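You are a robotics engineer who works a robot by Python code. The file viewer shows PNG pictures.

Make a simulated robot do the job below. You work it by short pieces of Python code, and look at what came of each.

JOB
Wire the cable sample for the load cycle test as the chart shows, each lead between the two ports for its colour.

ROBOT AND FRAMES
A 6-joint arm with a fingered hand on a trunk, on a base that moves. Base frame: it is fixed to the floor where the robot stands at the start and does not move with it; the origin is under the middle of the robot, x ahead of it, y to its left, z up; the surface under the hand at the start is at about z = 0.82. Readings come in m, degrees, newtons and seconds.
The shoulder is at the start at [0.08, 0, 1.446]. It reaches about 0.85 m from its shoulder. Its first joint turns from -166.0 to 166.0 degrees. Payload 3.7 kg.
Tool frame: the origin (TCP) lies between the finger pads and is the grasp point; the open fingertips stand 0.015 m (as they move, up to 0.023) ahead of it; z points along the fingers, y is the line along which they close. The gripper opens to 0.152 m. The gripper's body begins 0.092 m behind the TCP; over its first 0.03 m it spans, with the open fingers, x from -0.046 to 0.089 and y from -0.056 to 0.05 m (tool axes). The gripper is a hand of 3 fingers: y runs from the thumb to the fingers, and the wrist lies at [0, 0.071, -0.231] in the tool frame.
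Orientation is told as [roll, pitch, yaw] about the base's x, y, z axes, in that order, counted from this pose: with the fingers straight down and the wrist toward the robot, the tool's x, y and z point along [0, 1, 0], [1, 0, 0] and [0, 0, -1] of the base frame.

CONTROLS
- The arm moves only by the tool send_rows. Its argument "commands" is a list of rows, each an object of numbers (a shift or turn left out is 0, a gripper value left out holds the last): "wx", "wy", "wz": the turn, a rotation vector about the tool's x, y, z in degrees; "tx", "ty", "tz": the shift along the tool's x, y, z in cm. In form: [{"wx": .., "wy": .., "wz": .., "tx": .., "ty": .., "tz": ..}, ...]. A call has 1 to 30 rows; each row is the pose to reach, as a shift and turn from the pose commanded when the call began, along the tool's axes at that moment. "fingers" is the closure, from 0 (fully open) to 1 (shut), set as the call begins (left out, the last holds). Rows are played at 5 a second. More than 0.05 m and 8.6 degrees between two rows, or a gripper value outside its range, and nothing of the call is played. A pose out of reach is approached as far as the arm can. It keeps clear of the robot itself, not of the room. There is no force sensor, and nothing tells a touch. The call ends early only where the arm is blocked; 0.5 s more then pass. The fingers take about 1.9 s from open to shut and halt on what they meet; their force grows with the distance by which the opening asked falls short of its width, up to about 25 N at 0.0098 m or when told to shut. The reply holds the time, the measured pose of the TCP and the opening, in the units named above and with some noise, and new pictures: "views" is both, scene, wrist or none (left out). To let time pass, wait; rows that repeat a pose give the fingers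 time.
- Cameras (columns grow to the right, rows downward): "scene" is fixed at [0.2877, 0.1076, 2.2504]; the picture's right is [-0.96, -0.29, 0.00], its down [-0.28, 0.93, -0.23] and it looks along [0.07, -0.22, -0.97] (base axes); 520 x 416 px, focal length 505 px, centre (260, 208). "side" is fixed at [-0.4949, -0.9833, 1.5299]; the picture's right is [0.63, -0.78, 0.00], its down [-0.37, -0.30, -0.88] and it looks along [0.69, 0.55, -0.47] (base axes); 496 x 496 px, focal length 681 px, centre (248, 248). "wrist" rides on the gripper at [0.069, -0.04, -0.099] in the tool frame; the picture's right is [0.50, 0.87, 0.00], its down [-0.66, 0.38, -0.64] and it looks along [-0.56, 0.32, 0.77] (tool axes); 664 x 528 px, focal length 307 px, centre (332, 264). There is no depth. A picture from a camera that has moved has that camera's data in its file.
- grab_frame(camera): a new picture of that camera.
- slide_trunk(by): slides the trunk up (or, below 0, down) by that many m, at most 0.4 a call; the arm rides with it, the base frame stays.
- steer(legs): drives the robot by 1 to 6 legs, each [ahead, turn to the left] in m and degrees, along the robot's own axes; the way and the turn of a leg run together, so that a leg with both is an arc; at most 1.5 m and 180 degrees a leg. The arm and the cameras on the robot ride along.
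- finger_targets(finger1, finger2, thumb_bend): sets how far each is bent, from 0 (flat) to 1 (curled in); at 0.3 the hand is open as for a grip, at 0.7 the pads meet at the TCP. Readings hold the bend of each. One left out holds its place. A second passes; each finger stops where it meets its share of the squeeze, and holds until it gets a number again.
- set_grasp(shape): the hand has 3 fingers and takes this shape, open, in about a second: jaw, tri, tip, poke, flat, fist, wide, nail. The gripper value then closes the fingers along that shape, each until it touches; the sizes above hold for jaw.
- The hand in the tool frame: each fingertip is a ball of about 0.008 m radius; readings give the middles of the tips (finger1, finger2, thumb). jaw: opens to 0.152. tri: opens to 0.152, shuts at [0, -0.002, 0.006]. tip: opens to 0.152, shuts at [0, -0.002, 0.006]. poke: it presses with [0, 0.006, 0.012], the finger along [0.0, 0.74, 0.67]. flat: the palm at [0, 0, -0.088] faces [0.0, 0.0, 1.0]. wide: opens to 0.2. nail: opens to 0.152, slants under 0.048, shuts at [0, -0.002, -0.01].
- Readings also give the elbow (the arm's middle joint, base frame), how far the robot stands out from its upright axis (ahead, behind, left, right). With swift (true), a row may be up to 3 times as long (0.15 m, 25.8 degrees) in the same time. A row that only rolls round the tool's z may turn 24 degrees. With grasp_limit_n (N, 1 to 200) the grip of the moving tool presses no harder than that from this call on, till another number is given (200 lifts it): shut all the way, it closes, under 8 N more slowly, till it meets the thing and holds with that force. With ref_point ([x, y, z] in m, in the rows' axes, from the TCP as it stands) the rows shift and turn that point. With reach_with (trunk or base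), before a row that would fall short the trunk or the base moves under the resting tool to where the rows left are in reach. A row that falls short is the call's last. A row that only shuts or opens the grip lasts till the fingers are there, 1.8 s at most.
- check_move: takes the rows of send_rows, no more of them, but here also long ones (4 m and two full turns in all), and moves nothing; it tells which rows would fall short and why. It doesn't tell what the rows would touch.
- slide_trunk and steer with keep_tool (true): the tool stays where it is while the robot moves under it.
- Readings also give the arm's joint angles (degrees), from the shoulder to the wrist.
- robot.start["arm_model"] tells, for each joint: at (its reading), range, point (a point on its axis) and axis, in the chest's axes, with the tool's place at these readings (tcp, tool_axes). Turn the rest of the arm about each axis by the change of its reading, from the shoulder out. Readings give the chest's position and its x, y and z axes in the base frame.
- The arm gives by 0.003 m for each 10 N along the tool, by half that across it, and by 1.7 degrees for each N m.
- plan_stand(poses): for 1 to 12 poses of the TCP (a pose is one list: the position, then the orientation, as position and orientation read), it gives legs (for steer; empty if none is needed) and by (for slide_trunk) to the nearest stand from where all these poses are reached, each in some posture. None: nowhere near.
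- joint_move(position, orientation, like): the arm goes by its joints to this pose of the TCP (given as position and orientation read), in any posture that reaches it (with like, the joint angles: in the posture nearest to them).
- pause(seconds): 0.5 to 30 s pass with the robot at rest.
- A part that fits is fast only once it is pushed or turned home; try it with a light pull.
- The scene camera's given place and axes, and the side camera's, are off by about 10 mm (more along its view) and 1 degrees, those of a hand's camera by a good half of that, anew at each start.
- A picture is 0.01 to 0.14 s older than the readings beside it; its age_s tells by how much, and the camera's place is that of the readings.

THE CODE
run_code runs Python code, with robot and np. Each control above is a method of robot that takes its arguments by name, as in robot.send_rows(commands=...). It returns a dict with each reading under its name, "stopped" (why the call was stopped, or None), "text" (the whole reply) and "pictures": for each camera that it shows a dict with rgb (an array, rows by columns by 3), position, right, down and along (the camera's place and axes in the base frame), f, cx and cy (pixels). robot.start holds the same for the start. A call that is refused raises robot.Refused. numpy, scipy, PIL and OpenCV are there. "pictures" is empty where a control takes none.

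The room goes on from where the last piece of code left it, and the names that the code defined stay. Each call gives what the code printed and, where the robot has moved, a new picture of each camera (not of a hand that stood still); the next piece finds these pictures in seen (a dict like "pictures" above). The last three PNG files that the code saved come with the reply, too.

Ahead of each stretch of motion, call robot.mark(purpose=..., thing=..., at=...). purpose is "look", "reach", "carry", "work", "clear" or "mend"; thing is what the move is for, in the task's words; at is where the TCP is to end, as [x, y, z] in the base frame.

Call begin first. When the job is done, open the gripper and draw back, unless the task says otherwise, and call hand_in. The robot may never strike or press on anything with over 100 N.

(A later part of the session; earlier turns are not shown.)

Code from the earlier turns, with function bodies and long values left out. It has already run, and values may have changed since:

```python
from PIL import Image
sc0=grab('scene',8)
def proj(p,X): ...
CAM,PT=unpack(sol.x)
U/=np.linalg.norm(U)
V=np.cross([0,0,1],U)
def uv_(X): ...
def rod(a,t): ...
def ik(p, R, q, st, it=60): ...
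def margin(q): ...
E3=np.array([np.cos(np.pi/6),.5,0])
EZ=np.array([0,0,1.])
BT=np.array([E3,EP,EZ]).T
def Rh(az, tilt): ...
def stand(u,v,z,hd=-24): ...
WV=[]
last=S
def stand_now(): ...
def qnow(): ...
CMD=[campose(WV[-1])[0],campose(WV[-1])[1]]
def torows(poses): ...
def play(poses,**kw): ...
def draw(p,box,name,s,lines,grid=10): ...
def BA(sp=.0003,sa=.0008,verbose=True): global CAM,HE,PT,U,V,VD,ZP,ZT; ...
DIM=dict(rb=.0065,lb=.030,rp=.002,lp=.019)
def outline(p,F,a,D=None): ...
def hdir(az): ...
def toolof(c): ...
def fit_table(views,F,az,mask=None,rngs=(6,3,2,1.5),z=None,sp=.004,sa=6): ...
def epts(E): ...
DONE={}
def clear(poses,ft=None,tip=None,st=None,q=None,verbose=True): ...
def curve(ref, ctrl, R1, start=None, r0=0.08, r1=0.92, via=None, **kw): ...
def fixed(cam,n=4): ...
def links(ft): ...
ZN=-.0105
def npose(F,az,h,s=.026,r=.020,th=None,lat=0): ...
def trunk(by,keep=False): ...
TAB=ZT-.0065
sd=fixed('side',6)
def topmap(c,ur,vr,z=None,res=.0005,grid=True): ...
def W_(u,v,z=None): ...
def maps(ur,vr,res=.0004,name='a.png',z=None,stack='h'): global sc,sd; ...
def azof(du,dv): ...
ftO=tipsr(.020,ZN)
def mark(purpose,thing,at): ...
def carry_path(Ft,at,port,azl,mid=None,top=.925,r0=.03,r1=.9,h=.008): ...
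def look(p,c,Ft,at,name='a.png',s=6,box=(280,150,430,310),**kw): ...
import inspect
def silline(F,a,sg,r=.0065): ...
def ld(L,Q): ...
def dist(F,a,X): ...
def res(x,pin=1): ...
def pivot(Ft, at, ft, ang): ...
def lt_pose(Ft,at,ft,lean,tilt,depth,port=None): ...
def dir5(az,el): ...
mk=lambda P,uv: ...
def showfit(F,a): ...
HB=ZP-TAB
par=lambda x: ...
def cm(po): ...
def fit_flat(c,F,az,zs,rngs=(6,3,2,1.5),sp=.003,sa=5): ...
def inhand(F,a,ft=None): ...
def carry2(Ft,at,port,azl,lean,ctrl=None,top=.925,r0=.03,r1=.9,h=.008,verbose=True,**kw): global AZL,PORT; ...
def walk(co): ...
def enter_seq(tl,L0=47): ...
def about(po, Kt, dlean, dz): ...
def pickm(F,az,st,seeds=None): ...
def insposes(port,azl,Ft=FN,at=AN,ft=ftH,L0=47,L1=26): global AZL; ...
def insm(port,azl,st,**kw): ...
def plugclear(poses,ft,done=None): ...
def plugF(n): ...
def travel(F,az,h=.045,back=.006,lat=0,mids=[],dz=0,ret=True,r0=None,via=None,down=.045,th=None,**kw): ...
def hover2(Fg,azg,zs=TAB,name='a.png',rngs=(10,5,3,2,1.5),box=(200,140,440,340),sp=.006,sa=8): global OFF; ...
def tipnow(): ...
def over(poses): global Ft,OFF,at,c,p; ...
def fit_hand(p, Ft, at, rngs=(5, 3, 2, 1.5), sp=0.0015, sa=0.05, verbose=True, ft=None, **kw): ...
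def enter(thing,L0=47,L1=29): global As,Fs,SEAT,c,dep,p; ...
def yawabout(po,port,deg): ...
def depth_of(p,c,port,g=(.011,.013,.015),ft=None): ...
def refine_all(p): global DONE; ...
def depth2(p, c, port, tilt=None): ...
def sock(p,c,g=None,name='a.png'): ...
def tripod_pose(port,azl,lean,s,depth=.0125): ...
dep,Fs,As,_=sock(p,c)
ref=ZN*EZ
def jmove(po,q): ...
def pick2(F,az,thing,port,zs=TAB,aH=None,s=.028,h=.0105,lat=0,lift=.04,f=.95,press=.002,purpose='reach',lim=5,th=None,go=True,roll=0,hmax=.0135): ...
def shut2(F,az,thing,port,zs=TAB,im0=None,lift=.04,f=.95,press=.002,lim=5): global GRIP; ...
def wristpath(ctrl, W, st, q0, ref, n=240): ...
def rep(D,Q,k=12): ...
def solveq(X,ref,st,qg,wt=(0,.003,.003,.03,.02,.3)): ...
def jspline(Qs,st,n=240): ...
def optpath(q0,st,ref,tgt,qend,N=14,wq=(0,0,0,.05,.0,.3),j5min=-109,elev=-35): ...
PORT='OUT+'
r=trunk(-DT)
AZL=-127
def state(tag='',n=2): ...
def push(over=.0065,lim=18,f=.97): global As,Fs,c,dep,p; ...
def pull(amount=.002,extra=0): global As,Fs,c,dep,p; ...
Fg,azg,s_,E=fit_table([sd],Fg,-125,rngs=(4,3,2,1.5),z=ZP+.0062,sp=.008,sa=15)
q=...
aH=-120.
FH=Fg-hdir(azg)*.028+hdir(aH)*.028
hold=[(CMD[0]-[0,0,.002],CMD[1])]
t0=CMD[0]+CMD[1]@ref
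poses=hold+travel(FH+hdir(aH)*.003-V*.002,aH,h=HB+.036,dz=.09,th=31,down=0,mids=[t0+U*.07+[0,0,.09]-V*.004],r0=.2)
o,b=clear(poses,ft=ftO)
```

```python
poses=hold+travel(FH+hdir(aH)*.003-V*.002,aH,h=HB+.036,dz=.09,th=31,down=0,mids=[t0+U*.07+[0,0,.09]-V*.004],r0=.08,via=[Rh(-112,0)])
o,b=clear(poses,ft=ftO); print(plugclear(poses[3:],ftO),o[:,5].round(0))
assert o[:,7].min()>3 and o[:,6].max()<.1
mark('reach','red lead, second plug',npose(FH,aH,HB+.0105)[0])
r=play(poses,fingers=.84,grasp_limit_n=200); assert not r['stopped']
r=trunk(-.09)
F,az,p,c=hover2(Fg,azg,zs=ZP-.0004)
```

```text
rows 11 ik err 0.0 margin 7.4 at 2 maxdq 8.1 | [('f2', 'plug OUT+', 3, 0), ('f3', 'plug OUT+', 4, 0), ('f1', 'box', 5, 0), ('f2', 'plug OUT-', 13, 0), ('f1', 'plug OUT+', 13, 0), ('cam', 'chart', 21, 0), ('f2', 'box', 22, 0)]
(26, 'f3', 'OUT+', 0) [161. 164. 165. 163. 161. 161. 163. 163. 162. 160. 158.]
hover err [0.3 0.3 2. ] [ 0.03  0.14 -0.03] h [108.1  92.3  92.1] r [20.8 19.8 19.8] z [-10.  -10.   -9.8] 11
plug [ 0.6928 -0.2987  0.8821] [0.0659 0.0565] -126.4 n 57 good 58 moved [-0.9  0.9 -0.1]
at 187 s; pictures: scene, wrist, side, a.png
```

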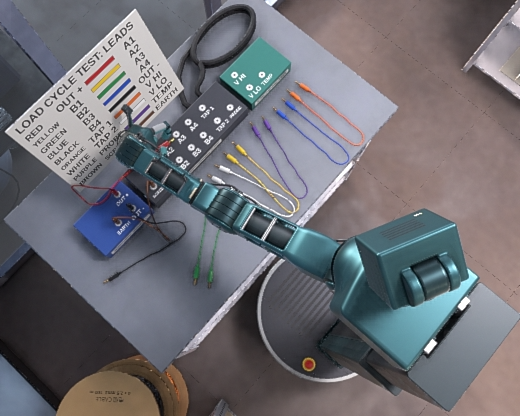

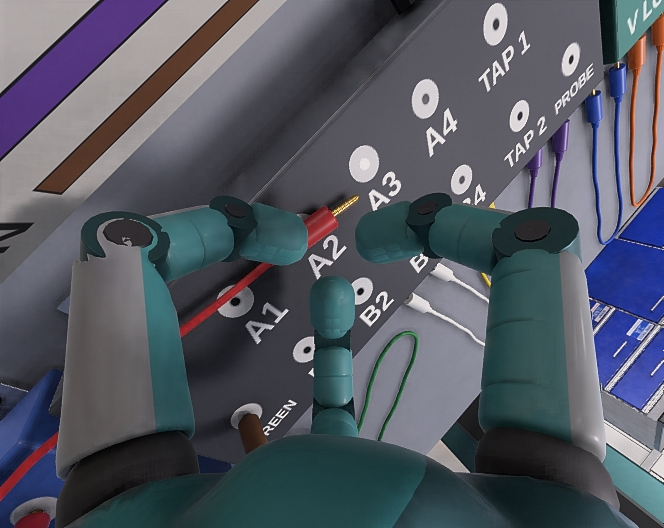

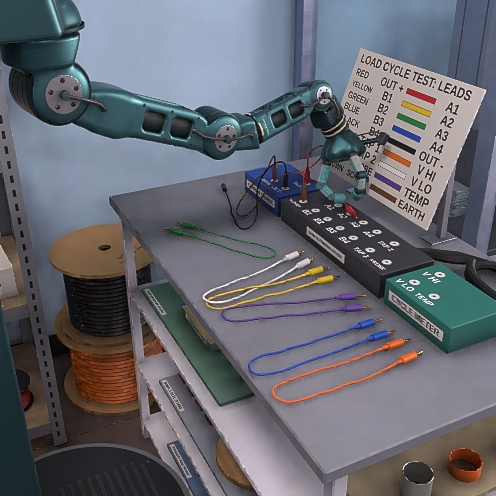

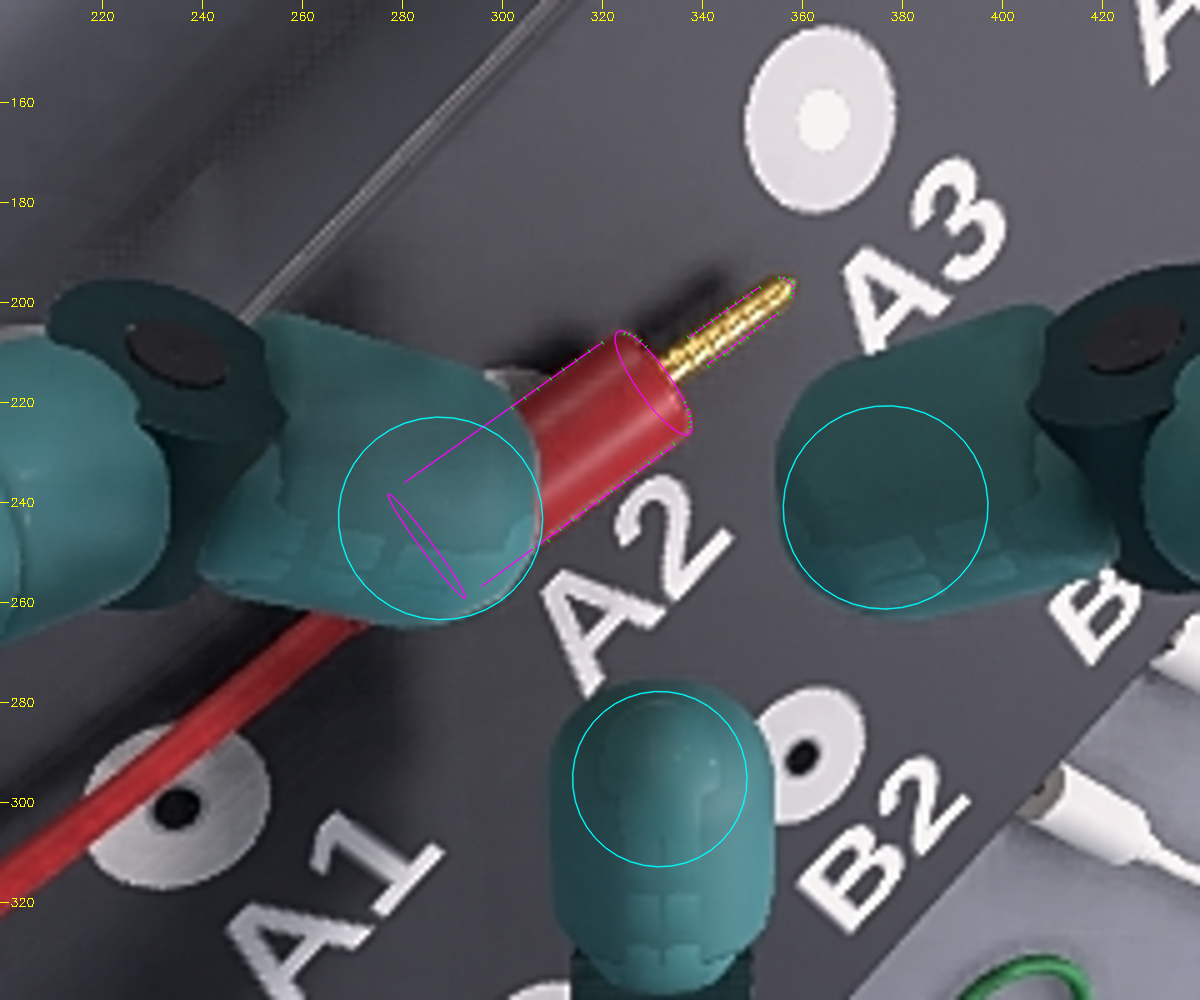

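```python
aH=-123.; Fp=F+hdir(aH-90)*.002; FH=Fp-hdir(az)*.028+hdir(aH)*.028
g=npose(FH,aH,HB+.009,s=.028,th=31); o,b=clear([g],ft=ftO); print(o.round(0)); t_=robot.check_move(commands=torows([cm(g)]))['text']; print(t_)
assert 'every row is in reach' in t_ and b[('f3','chart')][0]>.004
Ft,at=pick2(Fp,az,'red lead, second plug','A1',zs=ZP-.0004,aH=aH,th=31,h=.0105,lift=.018)
```

```text
rows 1 ik err 0.0 margin 9.1 at 0 maxdq 0 | [('f2', 'box', -2, 0), ('f3', 'box', -2, 0), ('f3', 'chart', 7, 0), ('cam', 'chart', 11, 0), ('f1', 'box', 15, 0), ('f2', 'plug SCREEN', 32, 0), ('palm', 'chart', 45, 0)]
[[-11.  60.  37. -19. -68. 163.   0.   9.]]
every row is in reach
fingertips at the last pose, as now bent (base frame): [[0.694, -0.297, 0.899], [0.694, -0.265, 0.883], [0.723, -0.284, 0.883]]
rows 4 ik err 0.0 margin 9.1 at 3 maxdq 2.5 | [('f2', 'box', -4, 3), ('f3', 'box', -4, 3), ('f3', 'chart', 7, 3), ('cam', 'chart', 10, 3), ('f1', 'box', 14, 3), ('f2', 'plug SCREEN', 33, 2), ('palm', 'chart', 45, 3)]
down err [-0.2  1.1  2.9] [0.12 0.21 0.23] h [82.1 66.4 66.1] r [20.8 19.8 19.8] z [-10.  -10.   -9.8] 9
down phi 59.0 yaw 3.5 s 27.8 d 4.6 lat -2.7
shut err [0.7 1.2 2.6] [0.22 0.18 0.28] h [76.7 65.6 66.1] r [11.3 15.1 14.1] z [-12.   -9.8 -10.4] 9
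shut phi 59.1 yaw 2.5 s 26.1 d 4.3 lat -0.2
lift err [-0.4  0.5  0.9] [0.08 0.15 0.29] h [91.8 81.8 81.6] r [11.9 15.1 14.7] z [-10.3  -9.8 -10.1] 11
hand F [12.5  1.4  9.5] tip [27.5  2.2 20.6] n 49 good 43
lift phi 53.4 yaw 2.5 s 27.4 d 3.9 lat -0.2
at 190 s; pictures: scene, wrist, side, a.png
```

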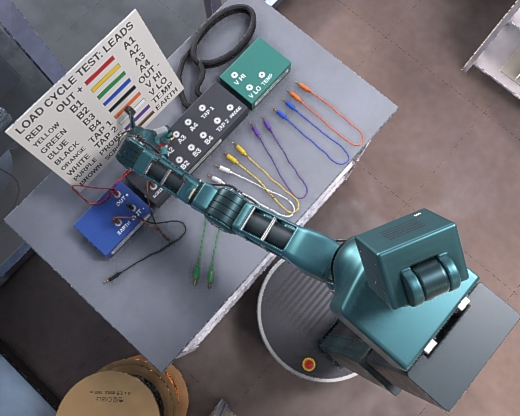

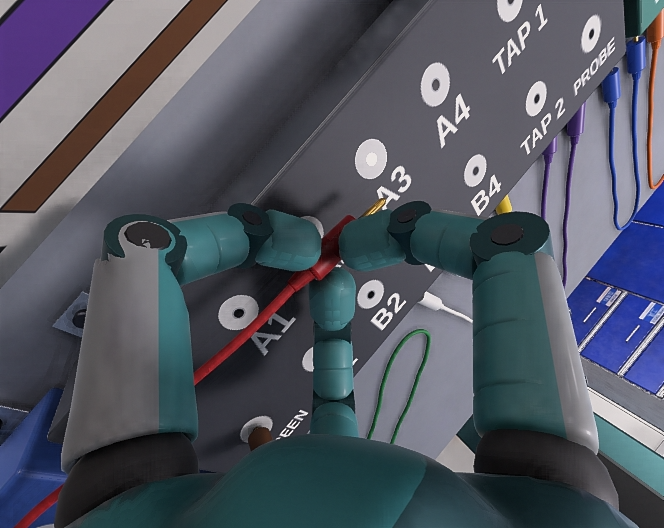

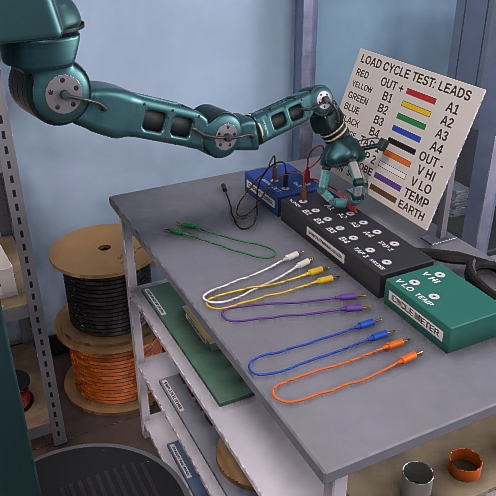

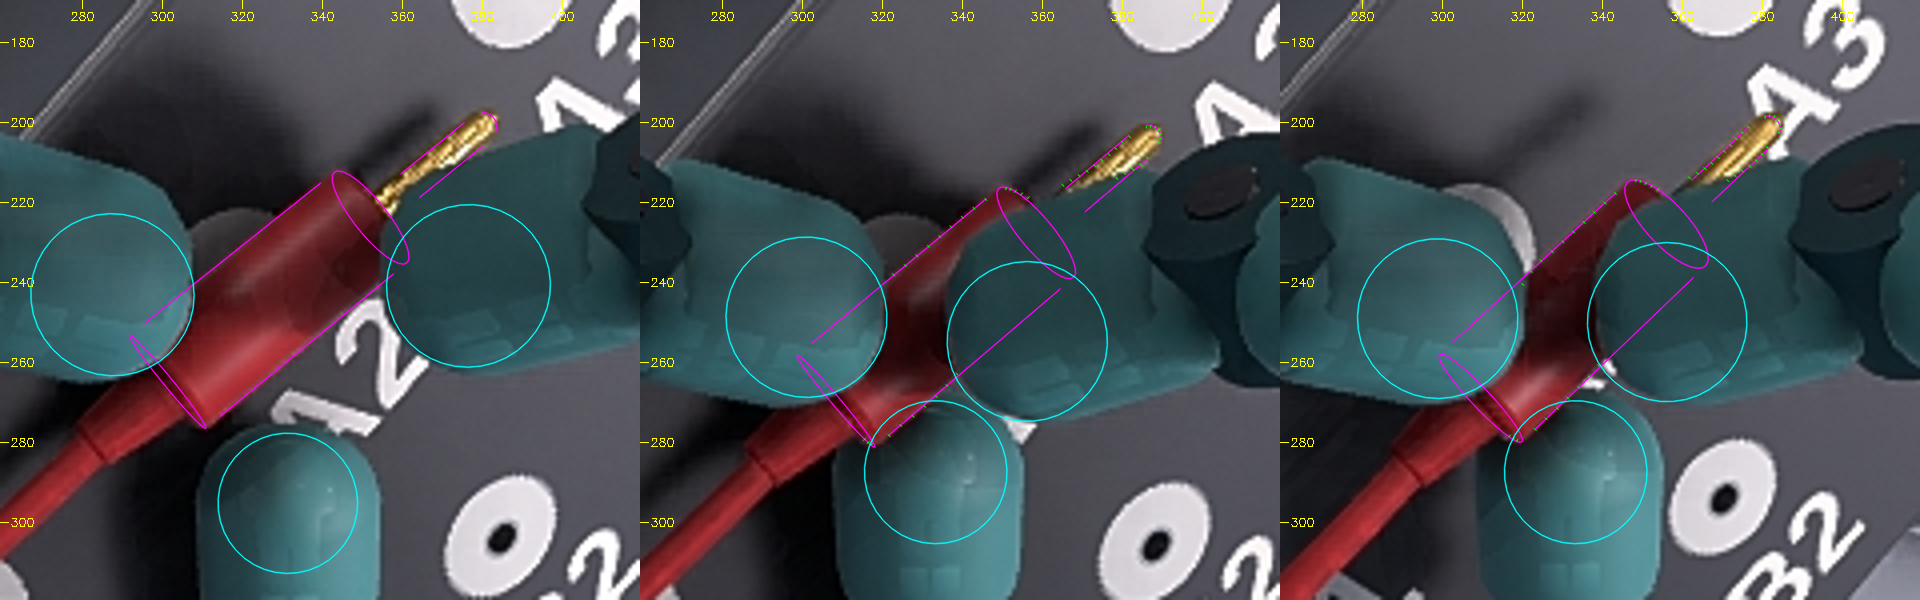

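```python
def plan_carry(port,azl,lean,ctrl,dz=0,via=None,h=.006,r0=0,r1=.9,dp=.035,verbose=True):
    # carry after the trunk has moved by dz (the hand riding with it)
    global AZL,PORT
    AZL=azl; PORT=port; phi=np.degrees(np.arccos(at[2])); ft=np.array(last['fingertips']); lean=min(lean,phi); tip=Ft+at*DIM['lp']
    po=cm(lt_pose(Ft,at,ft,lean,phi-lean,-h)); X=po[0]+po[1]@tip; st=stand_now(); st=st[:3]+(st[3]+dz,)
    poses=curve(tip,list(ctrl)+[X],po[1],start=(CMD[0]+[0,0,dz],CMD[1]),r0=r0,r1=r1,via=via,dp=dp,da=7.9); o,b=clear(poses,tip=tip,st=st,verbose=verbose)
    P_=insposes(port,azl,Ft,at,ft,L0=lean,L1=25); o2,b2=clear(P_,st=st,q=o[-1,:6],verbose=verbose)
    if verbose: print('plugs',plugclear(poses,ft),plugclear(P_,ft))
    return poses,o,b
OFF=np.array([-.0003,.0006,.001])
for dz,azl in [(.06,-125),(.075,-127)]:
    t0=tipnow()+[0,0,dz]
    poses,o,b=plan_carry('A1',azl,44,[t0+U*-.04-V*.012+[0,0,-.015],PT['A1']+[0,0,.028]-V*.003],dz=dz,via=[Rh(-112,-6)]); print(o[:,5].round(0),o[:,2].round(0))
```

```text
rows 12 ik err 0.0 margin 12.1 at 0 maxdq 9.0 | [('tip', 'box', 3, 11), ('cam', 'chart', 15, 11), ('f1', 'box', 16, 11), ('f3', 'chart', 40, 11), ('f2', 'plug SCREEN', 40, 11), ('f2', 'box', 40, 11), ('f3', 'box', 43, 11)]
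rows 5 ik err 0.0 margin 20.7 at 4 maxdq 23.9 | [('f1', 'box', 9, 1), ('cam', 'chart', 14, 1), ('f2', 'box', 21, 3), ('f3', 'box', 23, 3), ('f3', 'chart', 33, 3), ('f2', 'plug SCREEN', 37, 1), ('f1', 'table', 64, 1)]
plugs (39, 'f2', 'SCREEN', 11) (37, 'f2', 'SCREEN', 1)
[160. 157. 156. 154. 153. 151. 151. 151. 150. 147. 142. 138.] [46. 53. 57. 59. 60. 59. 59. 57. 55. 52. 47. 43.]
rows 12 ik err 0.0 margin 12.1 at 0 maxdq 9.3 | [('tip', 'box', 3, 11), ('f1', 'box', 16, 11), ('cam', 'chart', 19, 11), ('f2', 'plug SCREEN', 40, 11), ('f3', 'chart', 40, 11), ('f2', 'box', 40, 11), ('f3', 'box', 43, 11)]
rows 5 ik err 0.0 margin 20.2 at 4 maxdq 25.2 | [('f1', 'box', 9, 1), ('cam', 'chart', 17, 1), ('f2', 'box', 21, 3), ('f3', 'box', 23, 3), ('f3', 'chart', 33, 3), ('f2', 'plug SCREEN', 36, 1), ('f1', 'table', 64, 1)]
plugs (38, 'f2', 'SCREEN', 11) (36, 'f2', 'SCREEN', 1)
[160. 157. 156. 154. 152. 151. 151. 151. 149. 146. 141. 137.] [46. 53. 57. 59. 59. 58. 58. 57. 55. 51. 47. 42.]
at 190 s; pictures: none, as the robot has not moved
```

```python
dz=.075; t0=tipnow()+[0,0,dz]
poses,o,b=plan_carry('A1',-130,44,[t0+U*-.04-V*.012+[0,0,-.015],PT['A1']+[0,0,.028]-V*.003],dz=dz,via=[Rh(-116,-6)])
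assert o[:,7].min()>4 and o[:,6].max()<.1
mark('carry','red lead, second plug into A1',poses[-1][0])
r=trunk(dz); over(poses)
```

```text
rows 11 ik err 0.0 margin 11.8 at 0 maxdq 10.4 | [('tip', 'box', 3, 10), ('f1', 'box', 16, 10), ('cam', 'chart', 25, 10), ('f2', 'plug SCREEN', 39, 10), ('f2', 'box', 40, 10), ('f3', 'chart', 41, 10), ('f3', 'box', 43, 10)]
rows 5 ik err 0.0 margin 16.2 at 4 maxdq 25.0 | [('f1', 'box', 9, 1), ('f2', 'box', 21, 3), ('f3', 'box', 23, 3), ('cam', 'chart', 23, 1), ('f3', 'chart', 34, 3), ('f2', 'plug SCREEN', 35, 1), ('f1', 'table', 64, 1)]
plugs (37, 'f2', 'SCREEN', 10) (35, 'f2', 'SCREEN', 1)
over err [-0.4  0.   1.1] [ 0.13 -0.01 -0.39] h [ 93.6 108.5 108.9] r [13.6 15.  14.7] z [-10.1 -10.6 -10.1] 5
hand F [12.6  0.8  9.3] tip [27.9  1.2 20.1] n 50 good 43
tip-hole mm [ 0.2 -1.5  6.2] axis [-0.095 -0.158 -0.983] [('SCREEN', 32), ('B1', 41), ('B2', 24), ('A1', 46), ('A2', 60)] [0.1 0.1 0.2]
phi 54.6 yaw 1.2 s 28.1 d 4.2 lat 0.2
at 194 s; pictures: scene, wrist, side, a.png
```

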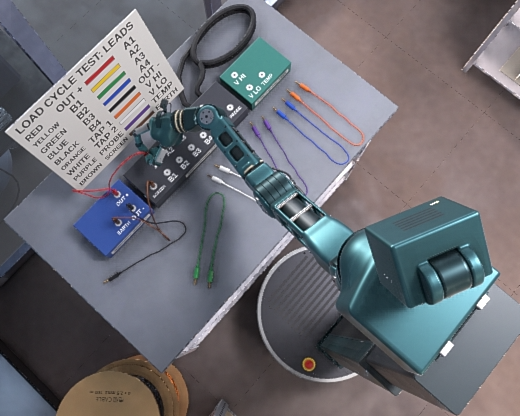

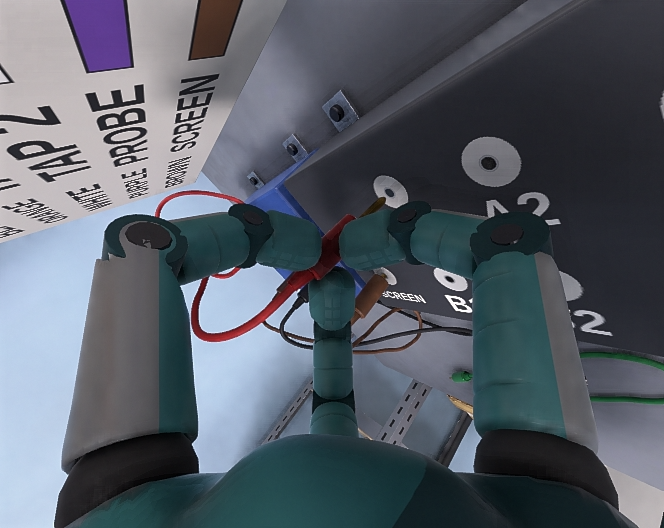

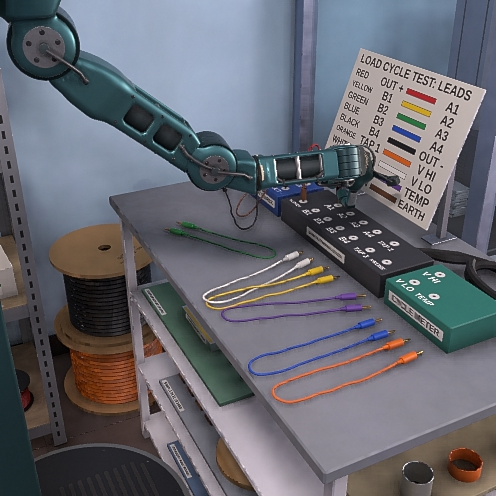

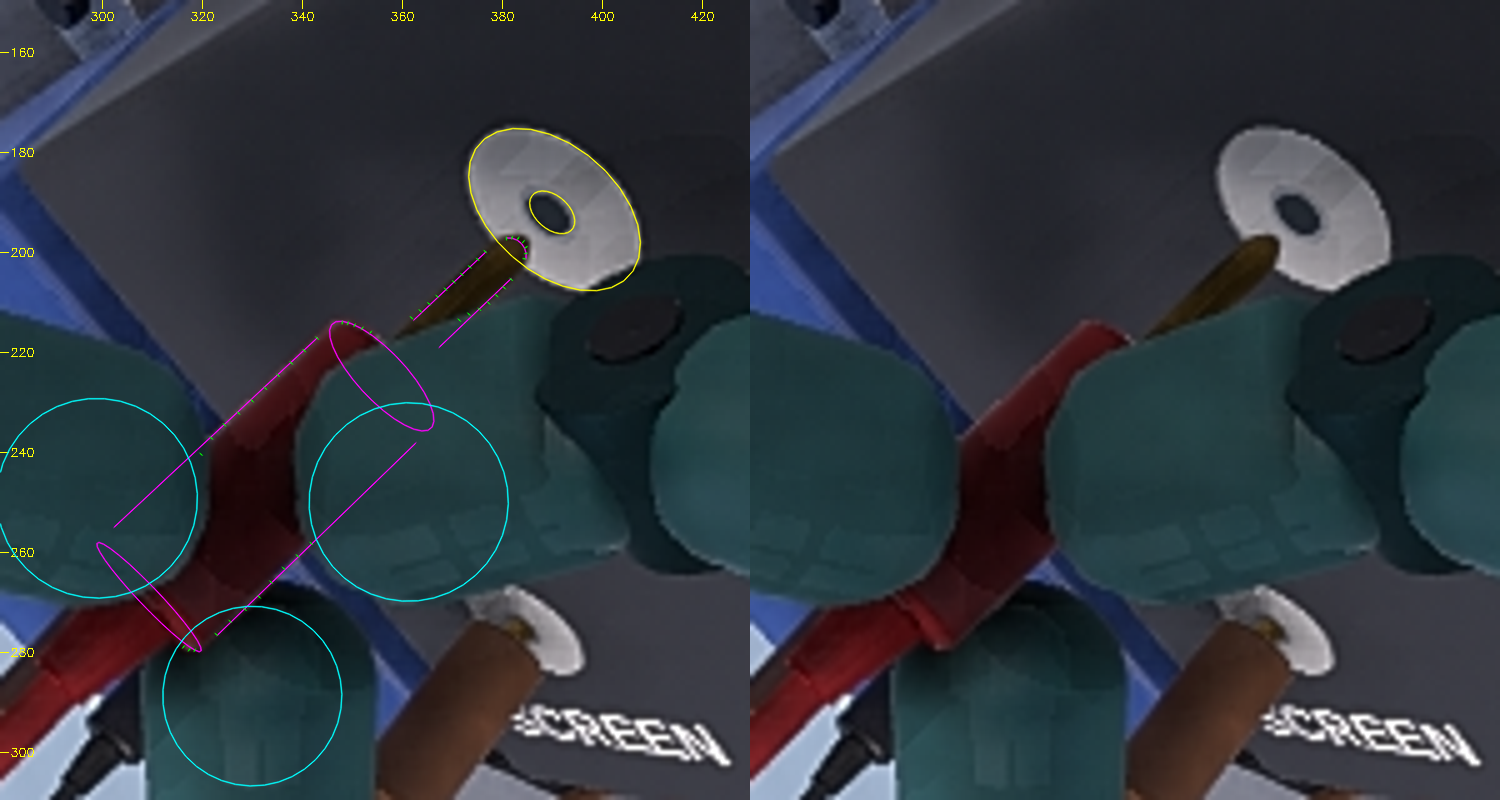

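```python
src=inspect.getsource(fit_hand).replace("np.repeat((x[3]-GRIP['yaw'])/.03,9)","np.repeat((x[3]-GRIP['yaw'])/.025,36)"); exec(src)
Ft,at=look(p,c,Ft,at,s=5,name='c.png'); print(inhand(Ft,at))
def seat(thing,L0=44,L1=25):
    enter(thing,L0,L1); t_,R=toolof(c); b=(R.T@As)@BT; ph=np.degrees(np.arctan2(b[0],b[2])); ft=np.array(last['fingertips']); s_=(R.T@(Fs-t_)-ft[1:].mean(0))@(R.T@As)
    if not(.004<dep<.009 and abs(ph-L1)<5 and s_>.022): print('NOT PUSHED'); return False
    push(over=.008)
    if dep<.0132: print('SHORT'); return False
    pull(); return dep>.0131
ok=seat('red lead, second plug into A1'); print(ok)
```

```text
hand F [12.5  1.2  9.9] tip [27.5  1.9 21.1] n 50 good 39
tip-hole mm [ 0.3 -0.4  5.8] axis [-0.094 -0.133 -0.987] [('SCREEN', 32), ('B1', 41), ('B2', 24), ('A1', 46), ('A2', 60)] [0.1 0.1 0.2]
phi 53.4 yaw 2.1 s 28.4 d 4.2 lat 0.2
rows 9 ik err 0.0 margin 18.8 at 7 maxdq 6.5 | [('f1', 'box', 6, 3), ('f2', 'box', 23, 8), ('f3', 'box', 23, 8), ('cam', 'chart', 23, 2), ('f3', 'chart', 33, 8), ('f2', 'plug SCREEN', 36, 8), ('f1', 'table', 61, 3)]
(36, 'f2', 'SCREEN', 1)
in err [-0.4  1.4  1.7] [-0.12 -0.09  0.06] h [91.1 98.2 98.4] r [11.3 15.  15.2] z [-11.2 -10.6  -9.9] 8
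DEPTH 4.3 front,rear [(4.2, 8), (5.1, 3)] | phi 24.7 yaw 1.9 s 28.2 d 2.4 lat -0.3
push err [0.9 1.2 8. ] [ 0.04 -0.6   0.07] h [87.5 87.2 87. ] r [ 4.6 15.  14.3] z [-16.3 -10.6  -9.7] 8
lag [1.3 1.1 6.9]
DEPTH 13.6 front,rear [(13.5, 10), (14.3, 4)] | phi 25.8 yaw 3.5 s 26.2 d 2.8 lat -0.2
pull err [-0.3  0.4 -0.5] [0.01 0.02 0.08] h [87.4 88.1 87.7] r [ 4.6 15.  14.3] z [-15.2 -10.6  -9.7] 8
lag [ 0.2  0.3 -1.7]
DEPTH 13.5 front,rear [(13.3, 10), (14.2, 4)] | phi 26.1 yaw 3.8 s 26.9 d 3.1 lat -0.7
True
at 199 s; pictures: scene, wrist, side, c.png, a.png
```

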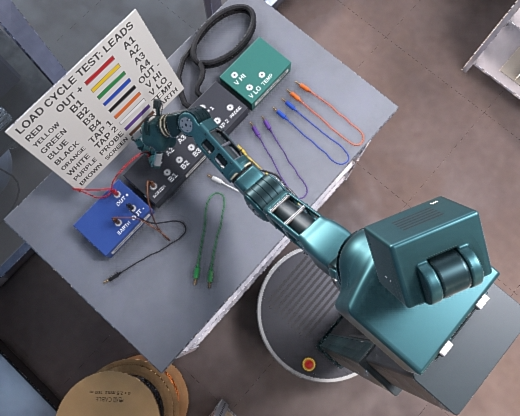

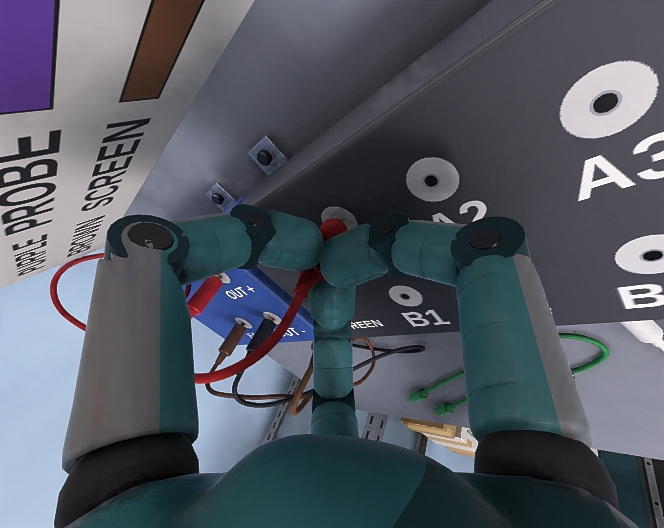

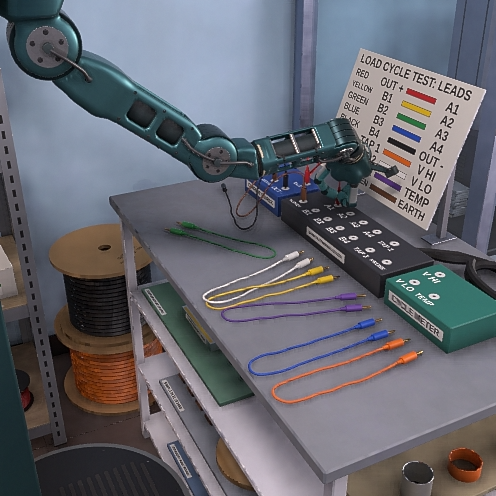

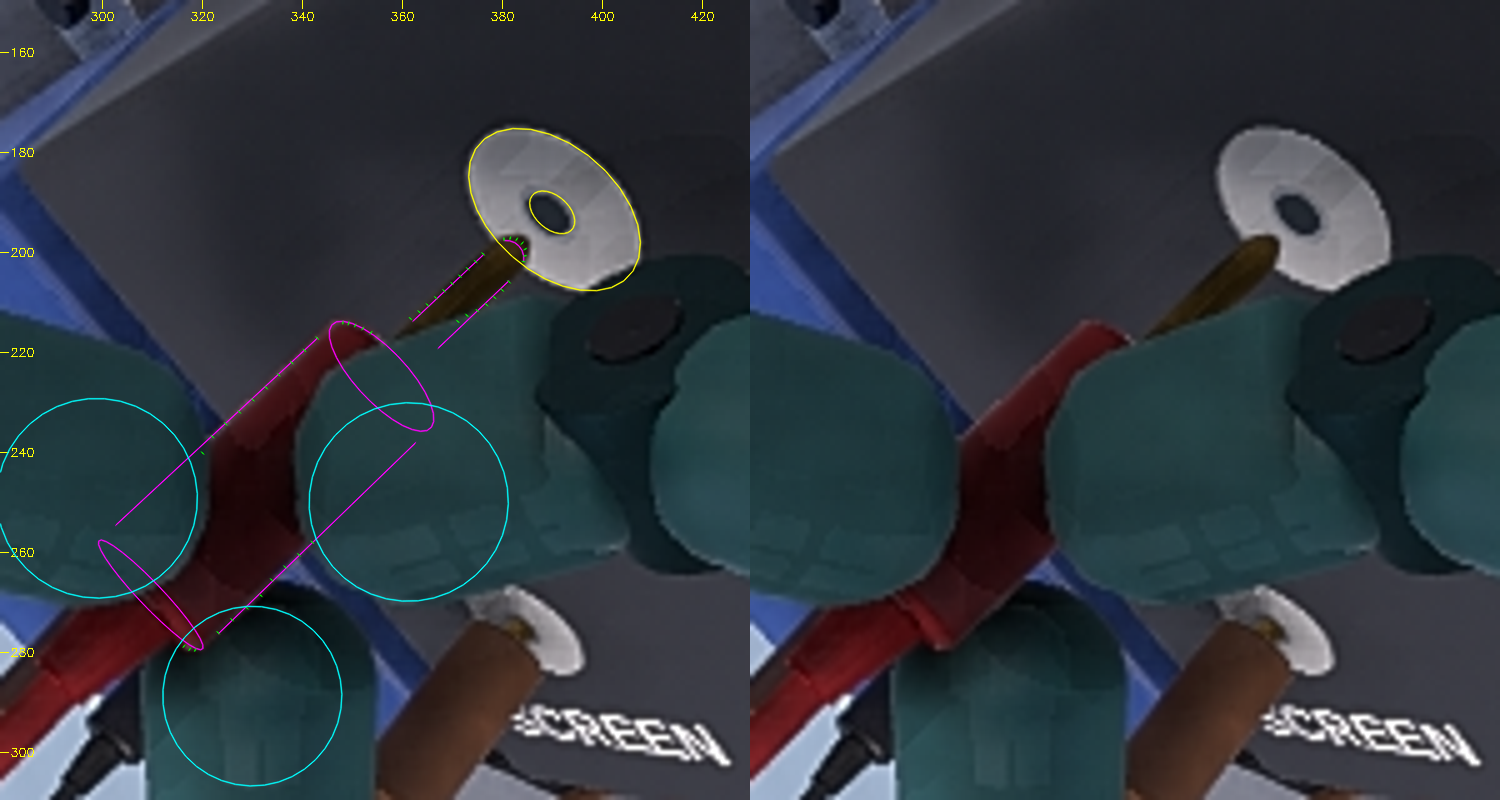

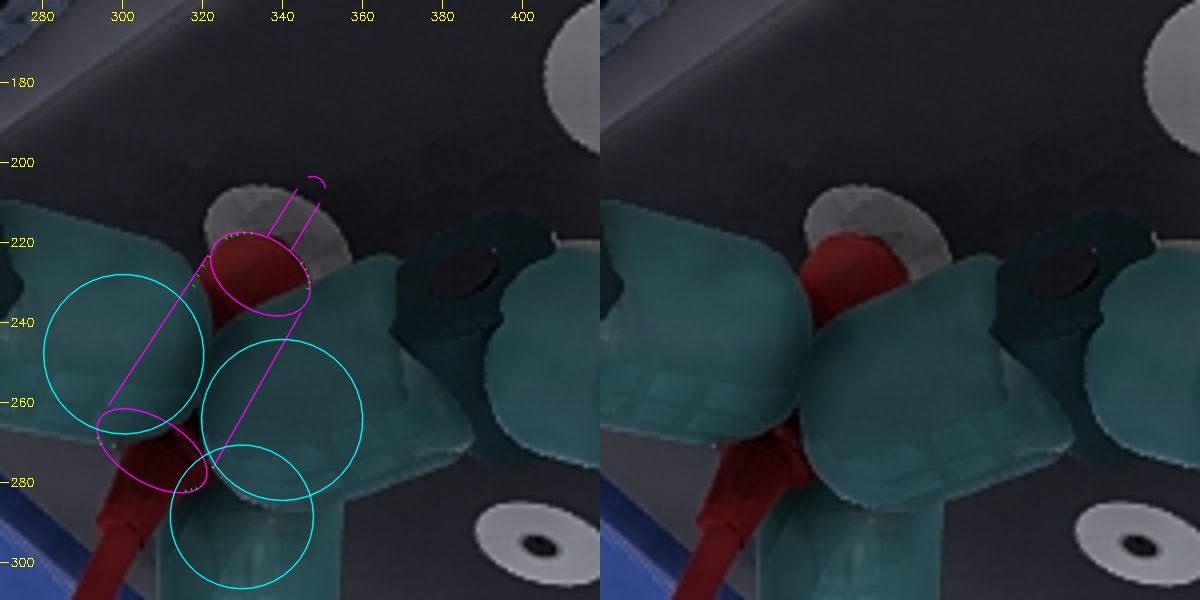

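```python
DONE['A1']='red'
sd=fixed('side',8); Image.fromarray(topmap(sd,(-.02,.52),(-.37,-.04),res=.0004)).save('a.png')
w=[w for w in WV if w['tag']=='high'][0]
ws=[(i,w['tag'],round(w['r'].get('time',0))) for i,w in enumerate(WV) if 140<w['r'].get('time',0)<195]; print(ws)
Image.fromarray(topmap(sc0,(-.02,.52),(-.37,-.04),res=.0004) if 'position' in sc0 else np.zeros((9,9,3),np.uint8)).save('b.png')
```

```text
[(79, 'hover', 151), (80, 'down', 152), (81, 'shut', 153), (82, 'lift', 154), (83, 'high', 164), (84, 'high', 164), (85, 'above', 176), (86, 'over', 178), (87, 'in', 180), (88, 'push', 181), (89, 'pull', 182), (90, 'hover', 187), (91, 'down', 188), (92, 'shut', 189), (93, 'lift', 190), (94, 'over', 194)]
at 199 s; pictures: a.png, b.png
```

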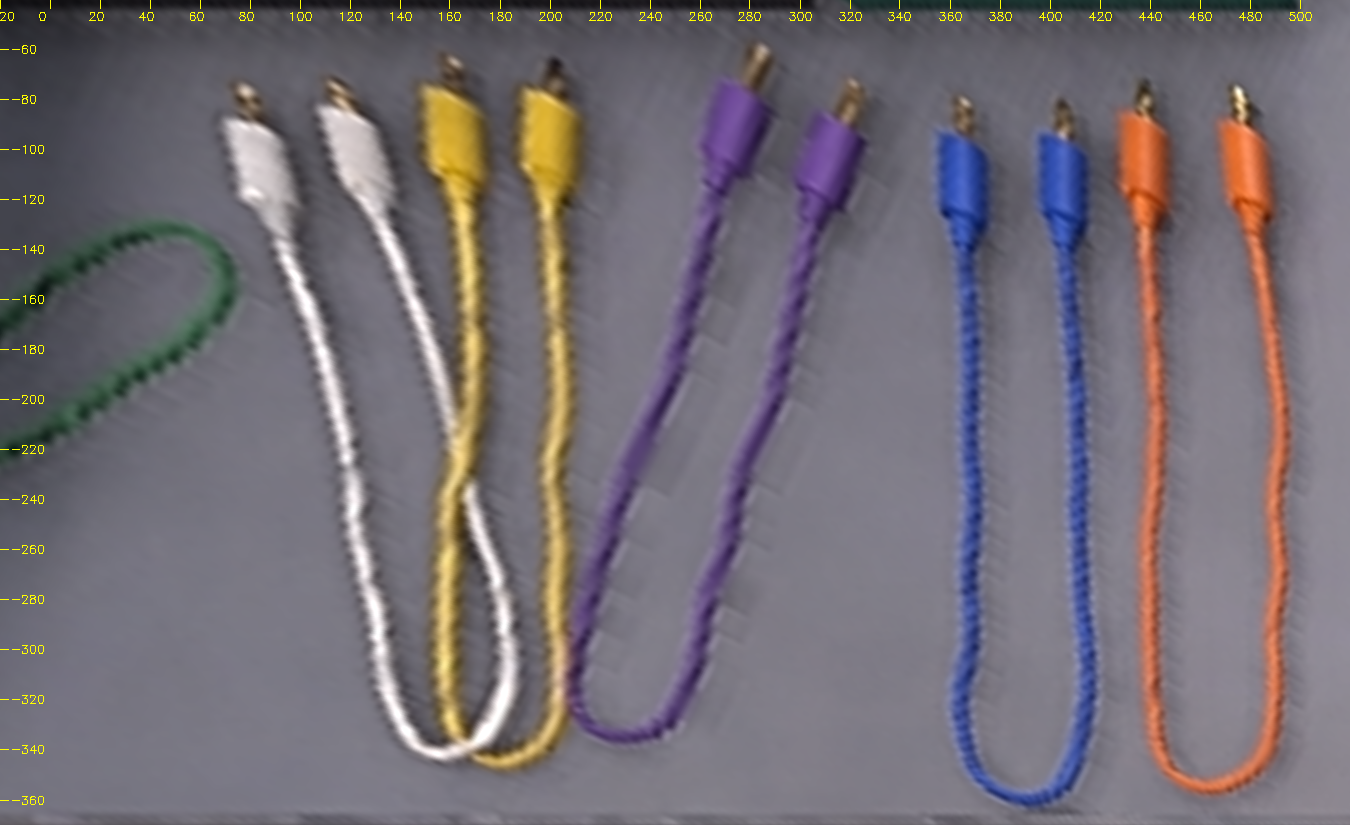

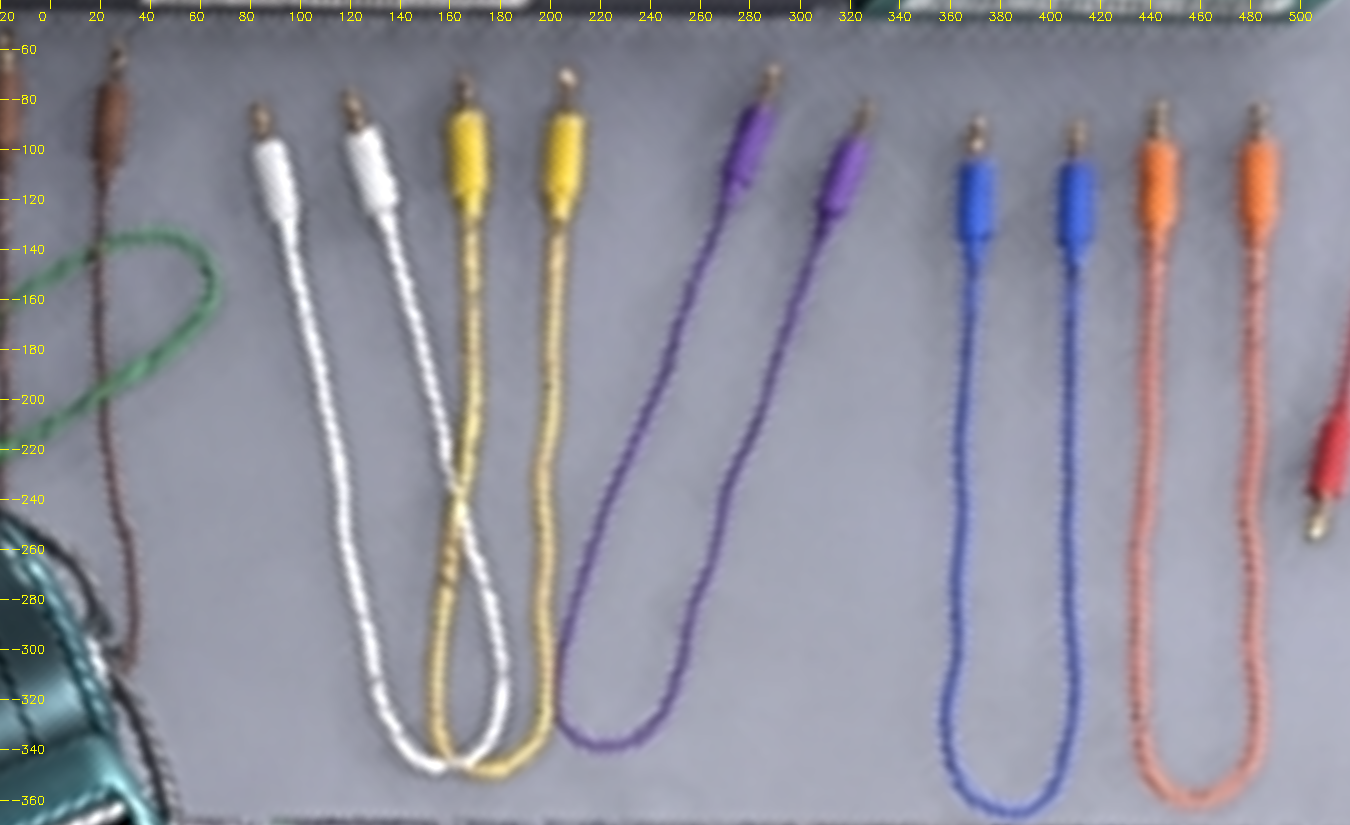

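```python
def release(dz=0,f=.84):
    # open the fingers while the pull is eased; the trunk can then do the lifting
    lag=toolof(c)[0]-CMD[0]-OFF
    r=play([(CMD[0]+lag*[0,0,1],CMD[1]),(CMD[0]+lag*[0,0,1]+hdir(AZL)*.002+[0,0,.004],CMD[1])],fingers=f,grasp_limit_n=200)
    if dz: trunk(dz)
Fg,azg=plugF('yellow1'); dz=.07
st=stand_now(); st=st[:3]+(st[3]+dz,); start=(CMD[0]+[0,0,dz+.002],CMD[1]); t0=start[0]+start[1]@ref
poses=travel(Fg,azg,h=.042,lat=.005,th=32,ret=False,mids=[t0+U*.07-V*.06+[0,0,-.002]],down=.04,start=start); o,b=clear(poses,ft=ftO,st=st); print(plugclear(poses,ftO))
clear([npose(Fg,azg,h_,s=.028,th=32) for h_ in (.02,.009)],ft=ftO,st=st,q=o[-1,:6])
assert o[:,7].min()>3 and o[:,6].max()<.1
mark('clear','red lead',t0); release(dz)
mark('reach','yellow lead plug',npose(Fg,azg,.0105)[0])
r=play(poses); F,az,p,c=hover2(Fg,azg)
Image.fromarray(topmap(c,(.08,.25),(-.17,-.04),res=.0002)).save('b.png')
```

```text
rows 16 ik err 0.0 margin 9.7 at 14 maxdq 9.0 | [('f1', 'box', 29, 15), ('f2', 'table', 29, 15), ('f3', 'table', 29, 15), ('f3', 'box', 44, 9), ('f1', 'table', 47, 15), ('f2', 'box', 50, 8), ('f1', 'plug A1', 51, 0)]
(45, 'f1', 'A1', 0)
rows 2 ik err 0.0 margin 14.4 at 0 maxdq 2.7 | [('f2', 'table', -3, 1), ('f3', 'table', -3, 1), ('f1', 'table', 15, 1), ('f1', 'box', 21, 0), ('palm', 'table', 55, 1), ('f2', 'box', 63, 0), ('f3', 'box', 65, 0)]
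hover err [-0.3  0.2  3. ] [ 0.25 -0.2  -0.25] h [60.8 42.7 43.7] r [21.5 21.  19.7] z [-10.7  -9.7 -10.1] 5
plug [ 0.5275 -0.329   0.8268] [ 0.1613 -0.0818] -20.5 n 63 good 62 moved [-0.1 -0.5  0. ]
at 205 s; pictures: scene, wrist, side, a.png, b.png
```

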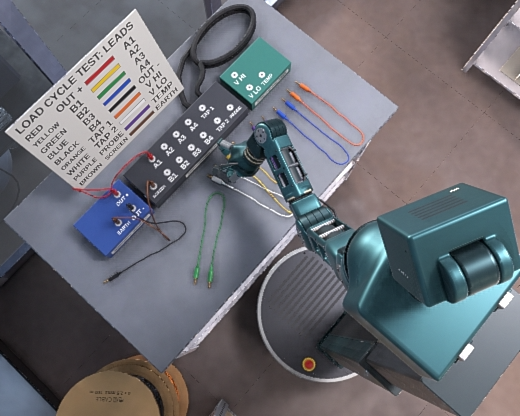

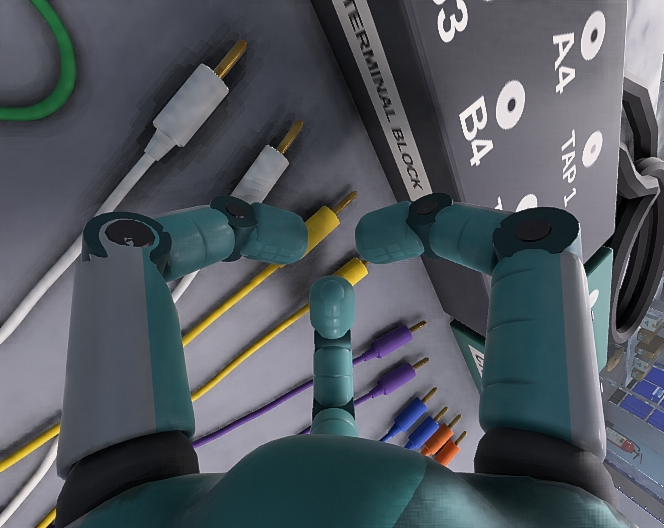

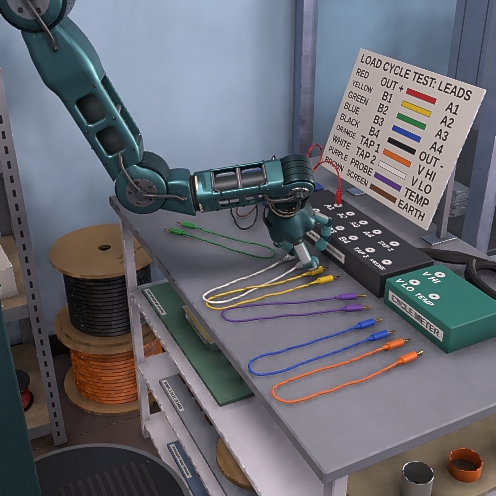

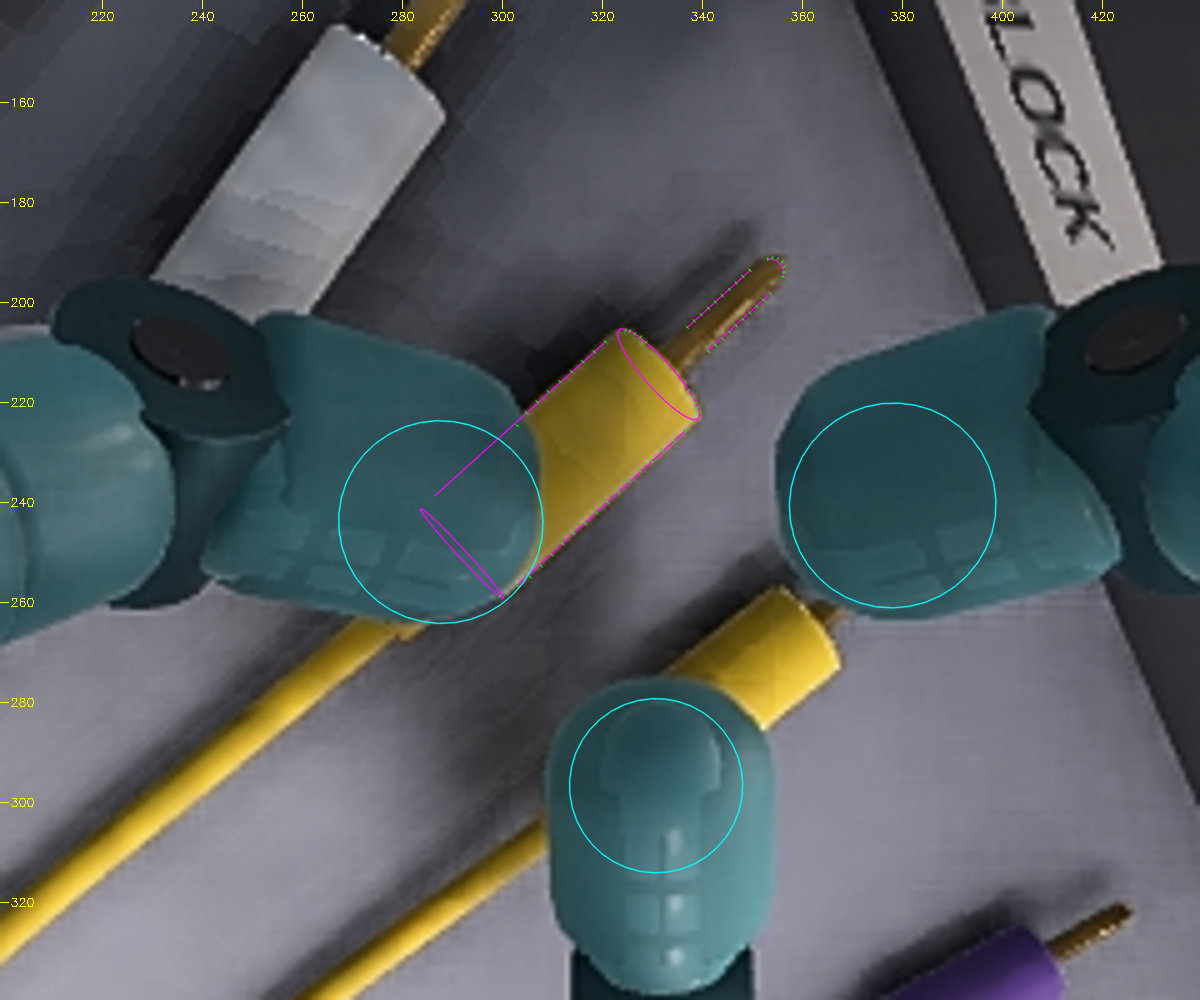

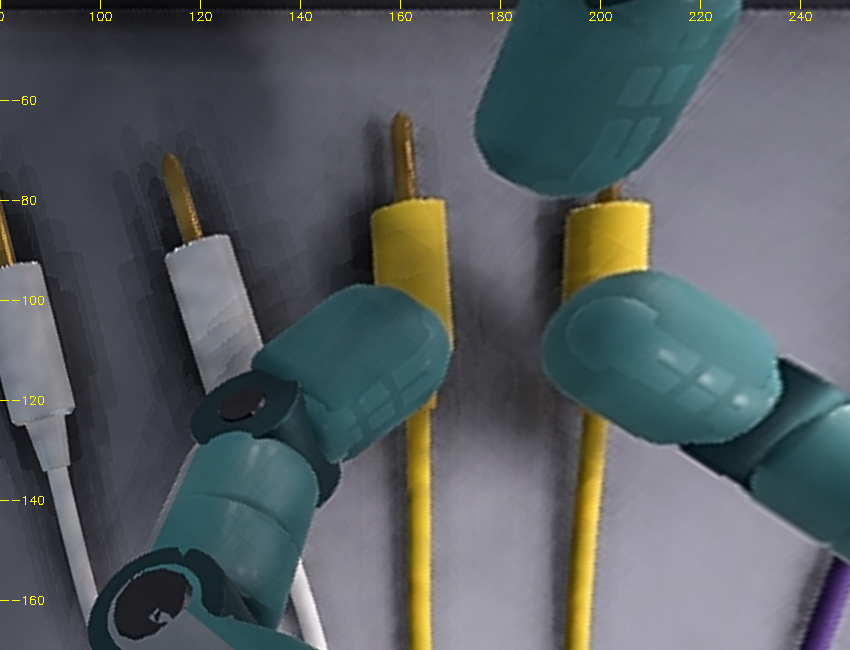

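```python
def plugpts(F,az,nc=12):
    a=hdir(az); n=hdir(az+90); P=[];N=[]
    for s_ in np.arange(0,.075,.0015):
        r_,z=(.0065,0) if s_<=.029 else ((.004-(s_-.029)*.08,0) if s_<.042 else (.002,-min(.0045,(s_-.042)*.12)))
        for t in np.linspace(0,2*np.pi,nc*2,endpoint=False): P.append(F-a*s_+EZ*z+r_*(np.cos(t)*n+np.sin(t)*EZ))
    return np.array(P)
def pen(P,po,ft):
    best=(9,None)
    for k,(x,y,r_) in enumerate(links(ft)):
        if k%3==0: continue
        x=po[0]+po[1]@x; y=po[0]+po[1]@y; t=np.clip((P-x)@(y-x)/((y-x)@(y-x)),0,1); W=P-(x+t[:,None]*(y-x)); d=np.linalg.norm(W,axis=1)-r_; i=d.argmin()
        if d[i]<best[0]: best=(d[i],W[i]/np.linalg.norm(W[i]))
    return best
def gpose(F,az,h_,lat=0,roll=0,s=.028,th=None,zs=TAB,yaw=0):
    FH=F-hdir(az)*s+hdir(az+yaw)*s; p_,R_=npose(FH,az+yaw,zs-TAB+h_,s,lat=lat,th=th); K=p_+R_@(-.01*E3+ZN*EZ); Rr=rod(hdir(az+yaw),np.radians(roll)); return K+Rr@(p_-K),Rr@R_
def simdown(F,az,nb,W,th,s=.028,ft=ftO):
    W=np.array(W,float); P0=plugpts(F,az); Ps=[plugpts(*b) for b in nb]; sg=[np.sign((b[0]-F)@hdir(az+90)) for b in nb]; dl=[0.]*len(nb)
    for i in range(len(W)-1):
        worst=[90]*len(nb); own=9; low=9
        for t in np.linspace(0,1,7)[1:]:
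            w=W[i]+(W[i+1]-W[i])*t; po=gpose(F,az,w[0]/1000,w[1]/1000,w[2],s=s,th=th); own=min(own,pen(P0,po,ft)[0])
            low=min(low,min((po[0]+po[1]@x)[2]-r_ for x,y,r_ in links(ft))-TAB)
            for j in range(len(nb)):
                n=hdir(az+90)*sg[j]
                while True:
                    d,nn=pen(Ps[j]+n*dl[j],po,ft)
                    if d>-.0003: break
                    worst[j]=min(worst[j],np.degrees(np.arctan2(nn@n,-nn[2]))); dl[j]+=.0005
        print(W[i+1],'own',round(own*1000,1),'table',round(low*1000,1),'pushed',[round(x*1000,1) for x in dl],'normal',[int(x) for x in worst])
NB=[fit_flat(c,W_(*uv,ZT),a,TAB)[:2] for uv,a in [((.1195,-.089),-6),((.2005,-.082),-28)]]; print([(uv_(b[0]),round(b[1],1)) for b in NB])
simdown(F,az,NB,[(42,5,0),(29,9,7),(22,9,11),(20,1,10),(20.5,-8,6),(21,-11,-3),(16.5,-7,-2),(13,-3.5,0),(10.5,0,0)],32)
```

```text
[(array([ 0.1191, -0.0891]), np.float64(-7.1)), (array([ 0.2017, -0.0823]), np.float64(-28.7))]
[29.  9.  7.] own 5.0 table 12.8 pushed [0.0, 0.0] normal [90, 90]
[22.  9. 11.] own -2.0 table 3.2 pushed [0.0, 4.0] normal [90, 36]
[20.  1. 10.] own -1.2 table 1.9 pushed [0.0, 13.0] normal [90, 55]
[20.5 -8.   6. ] own 2.3 table 2.4 pushed [0.0, 20.5] normal [90, 45]
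[ 21. -11.  -3.] own -1.6 table 6.0 pushed [0.0, 20.5] normal [90, 90]
[16.5 -7.  -2. ] own -1.9 table 3.6 pushed [8.0, 20.5] normal [33, 90]
[13.  -3.5  0. ] own -1.4 table 1.4 pushed [12.5, 20.5] normal [56, 90]
[10.5  0.   0. ] own 0.9 table -1.1 pushed [17.0, 20.5] normal [58, 90]
at 205 s; pictures: none, as the robot has not moved
```

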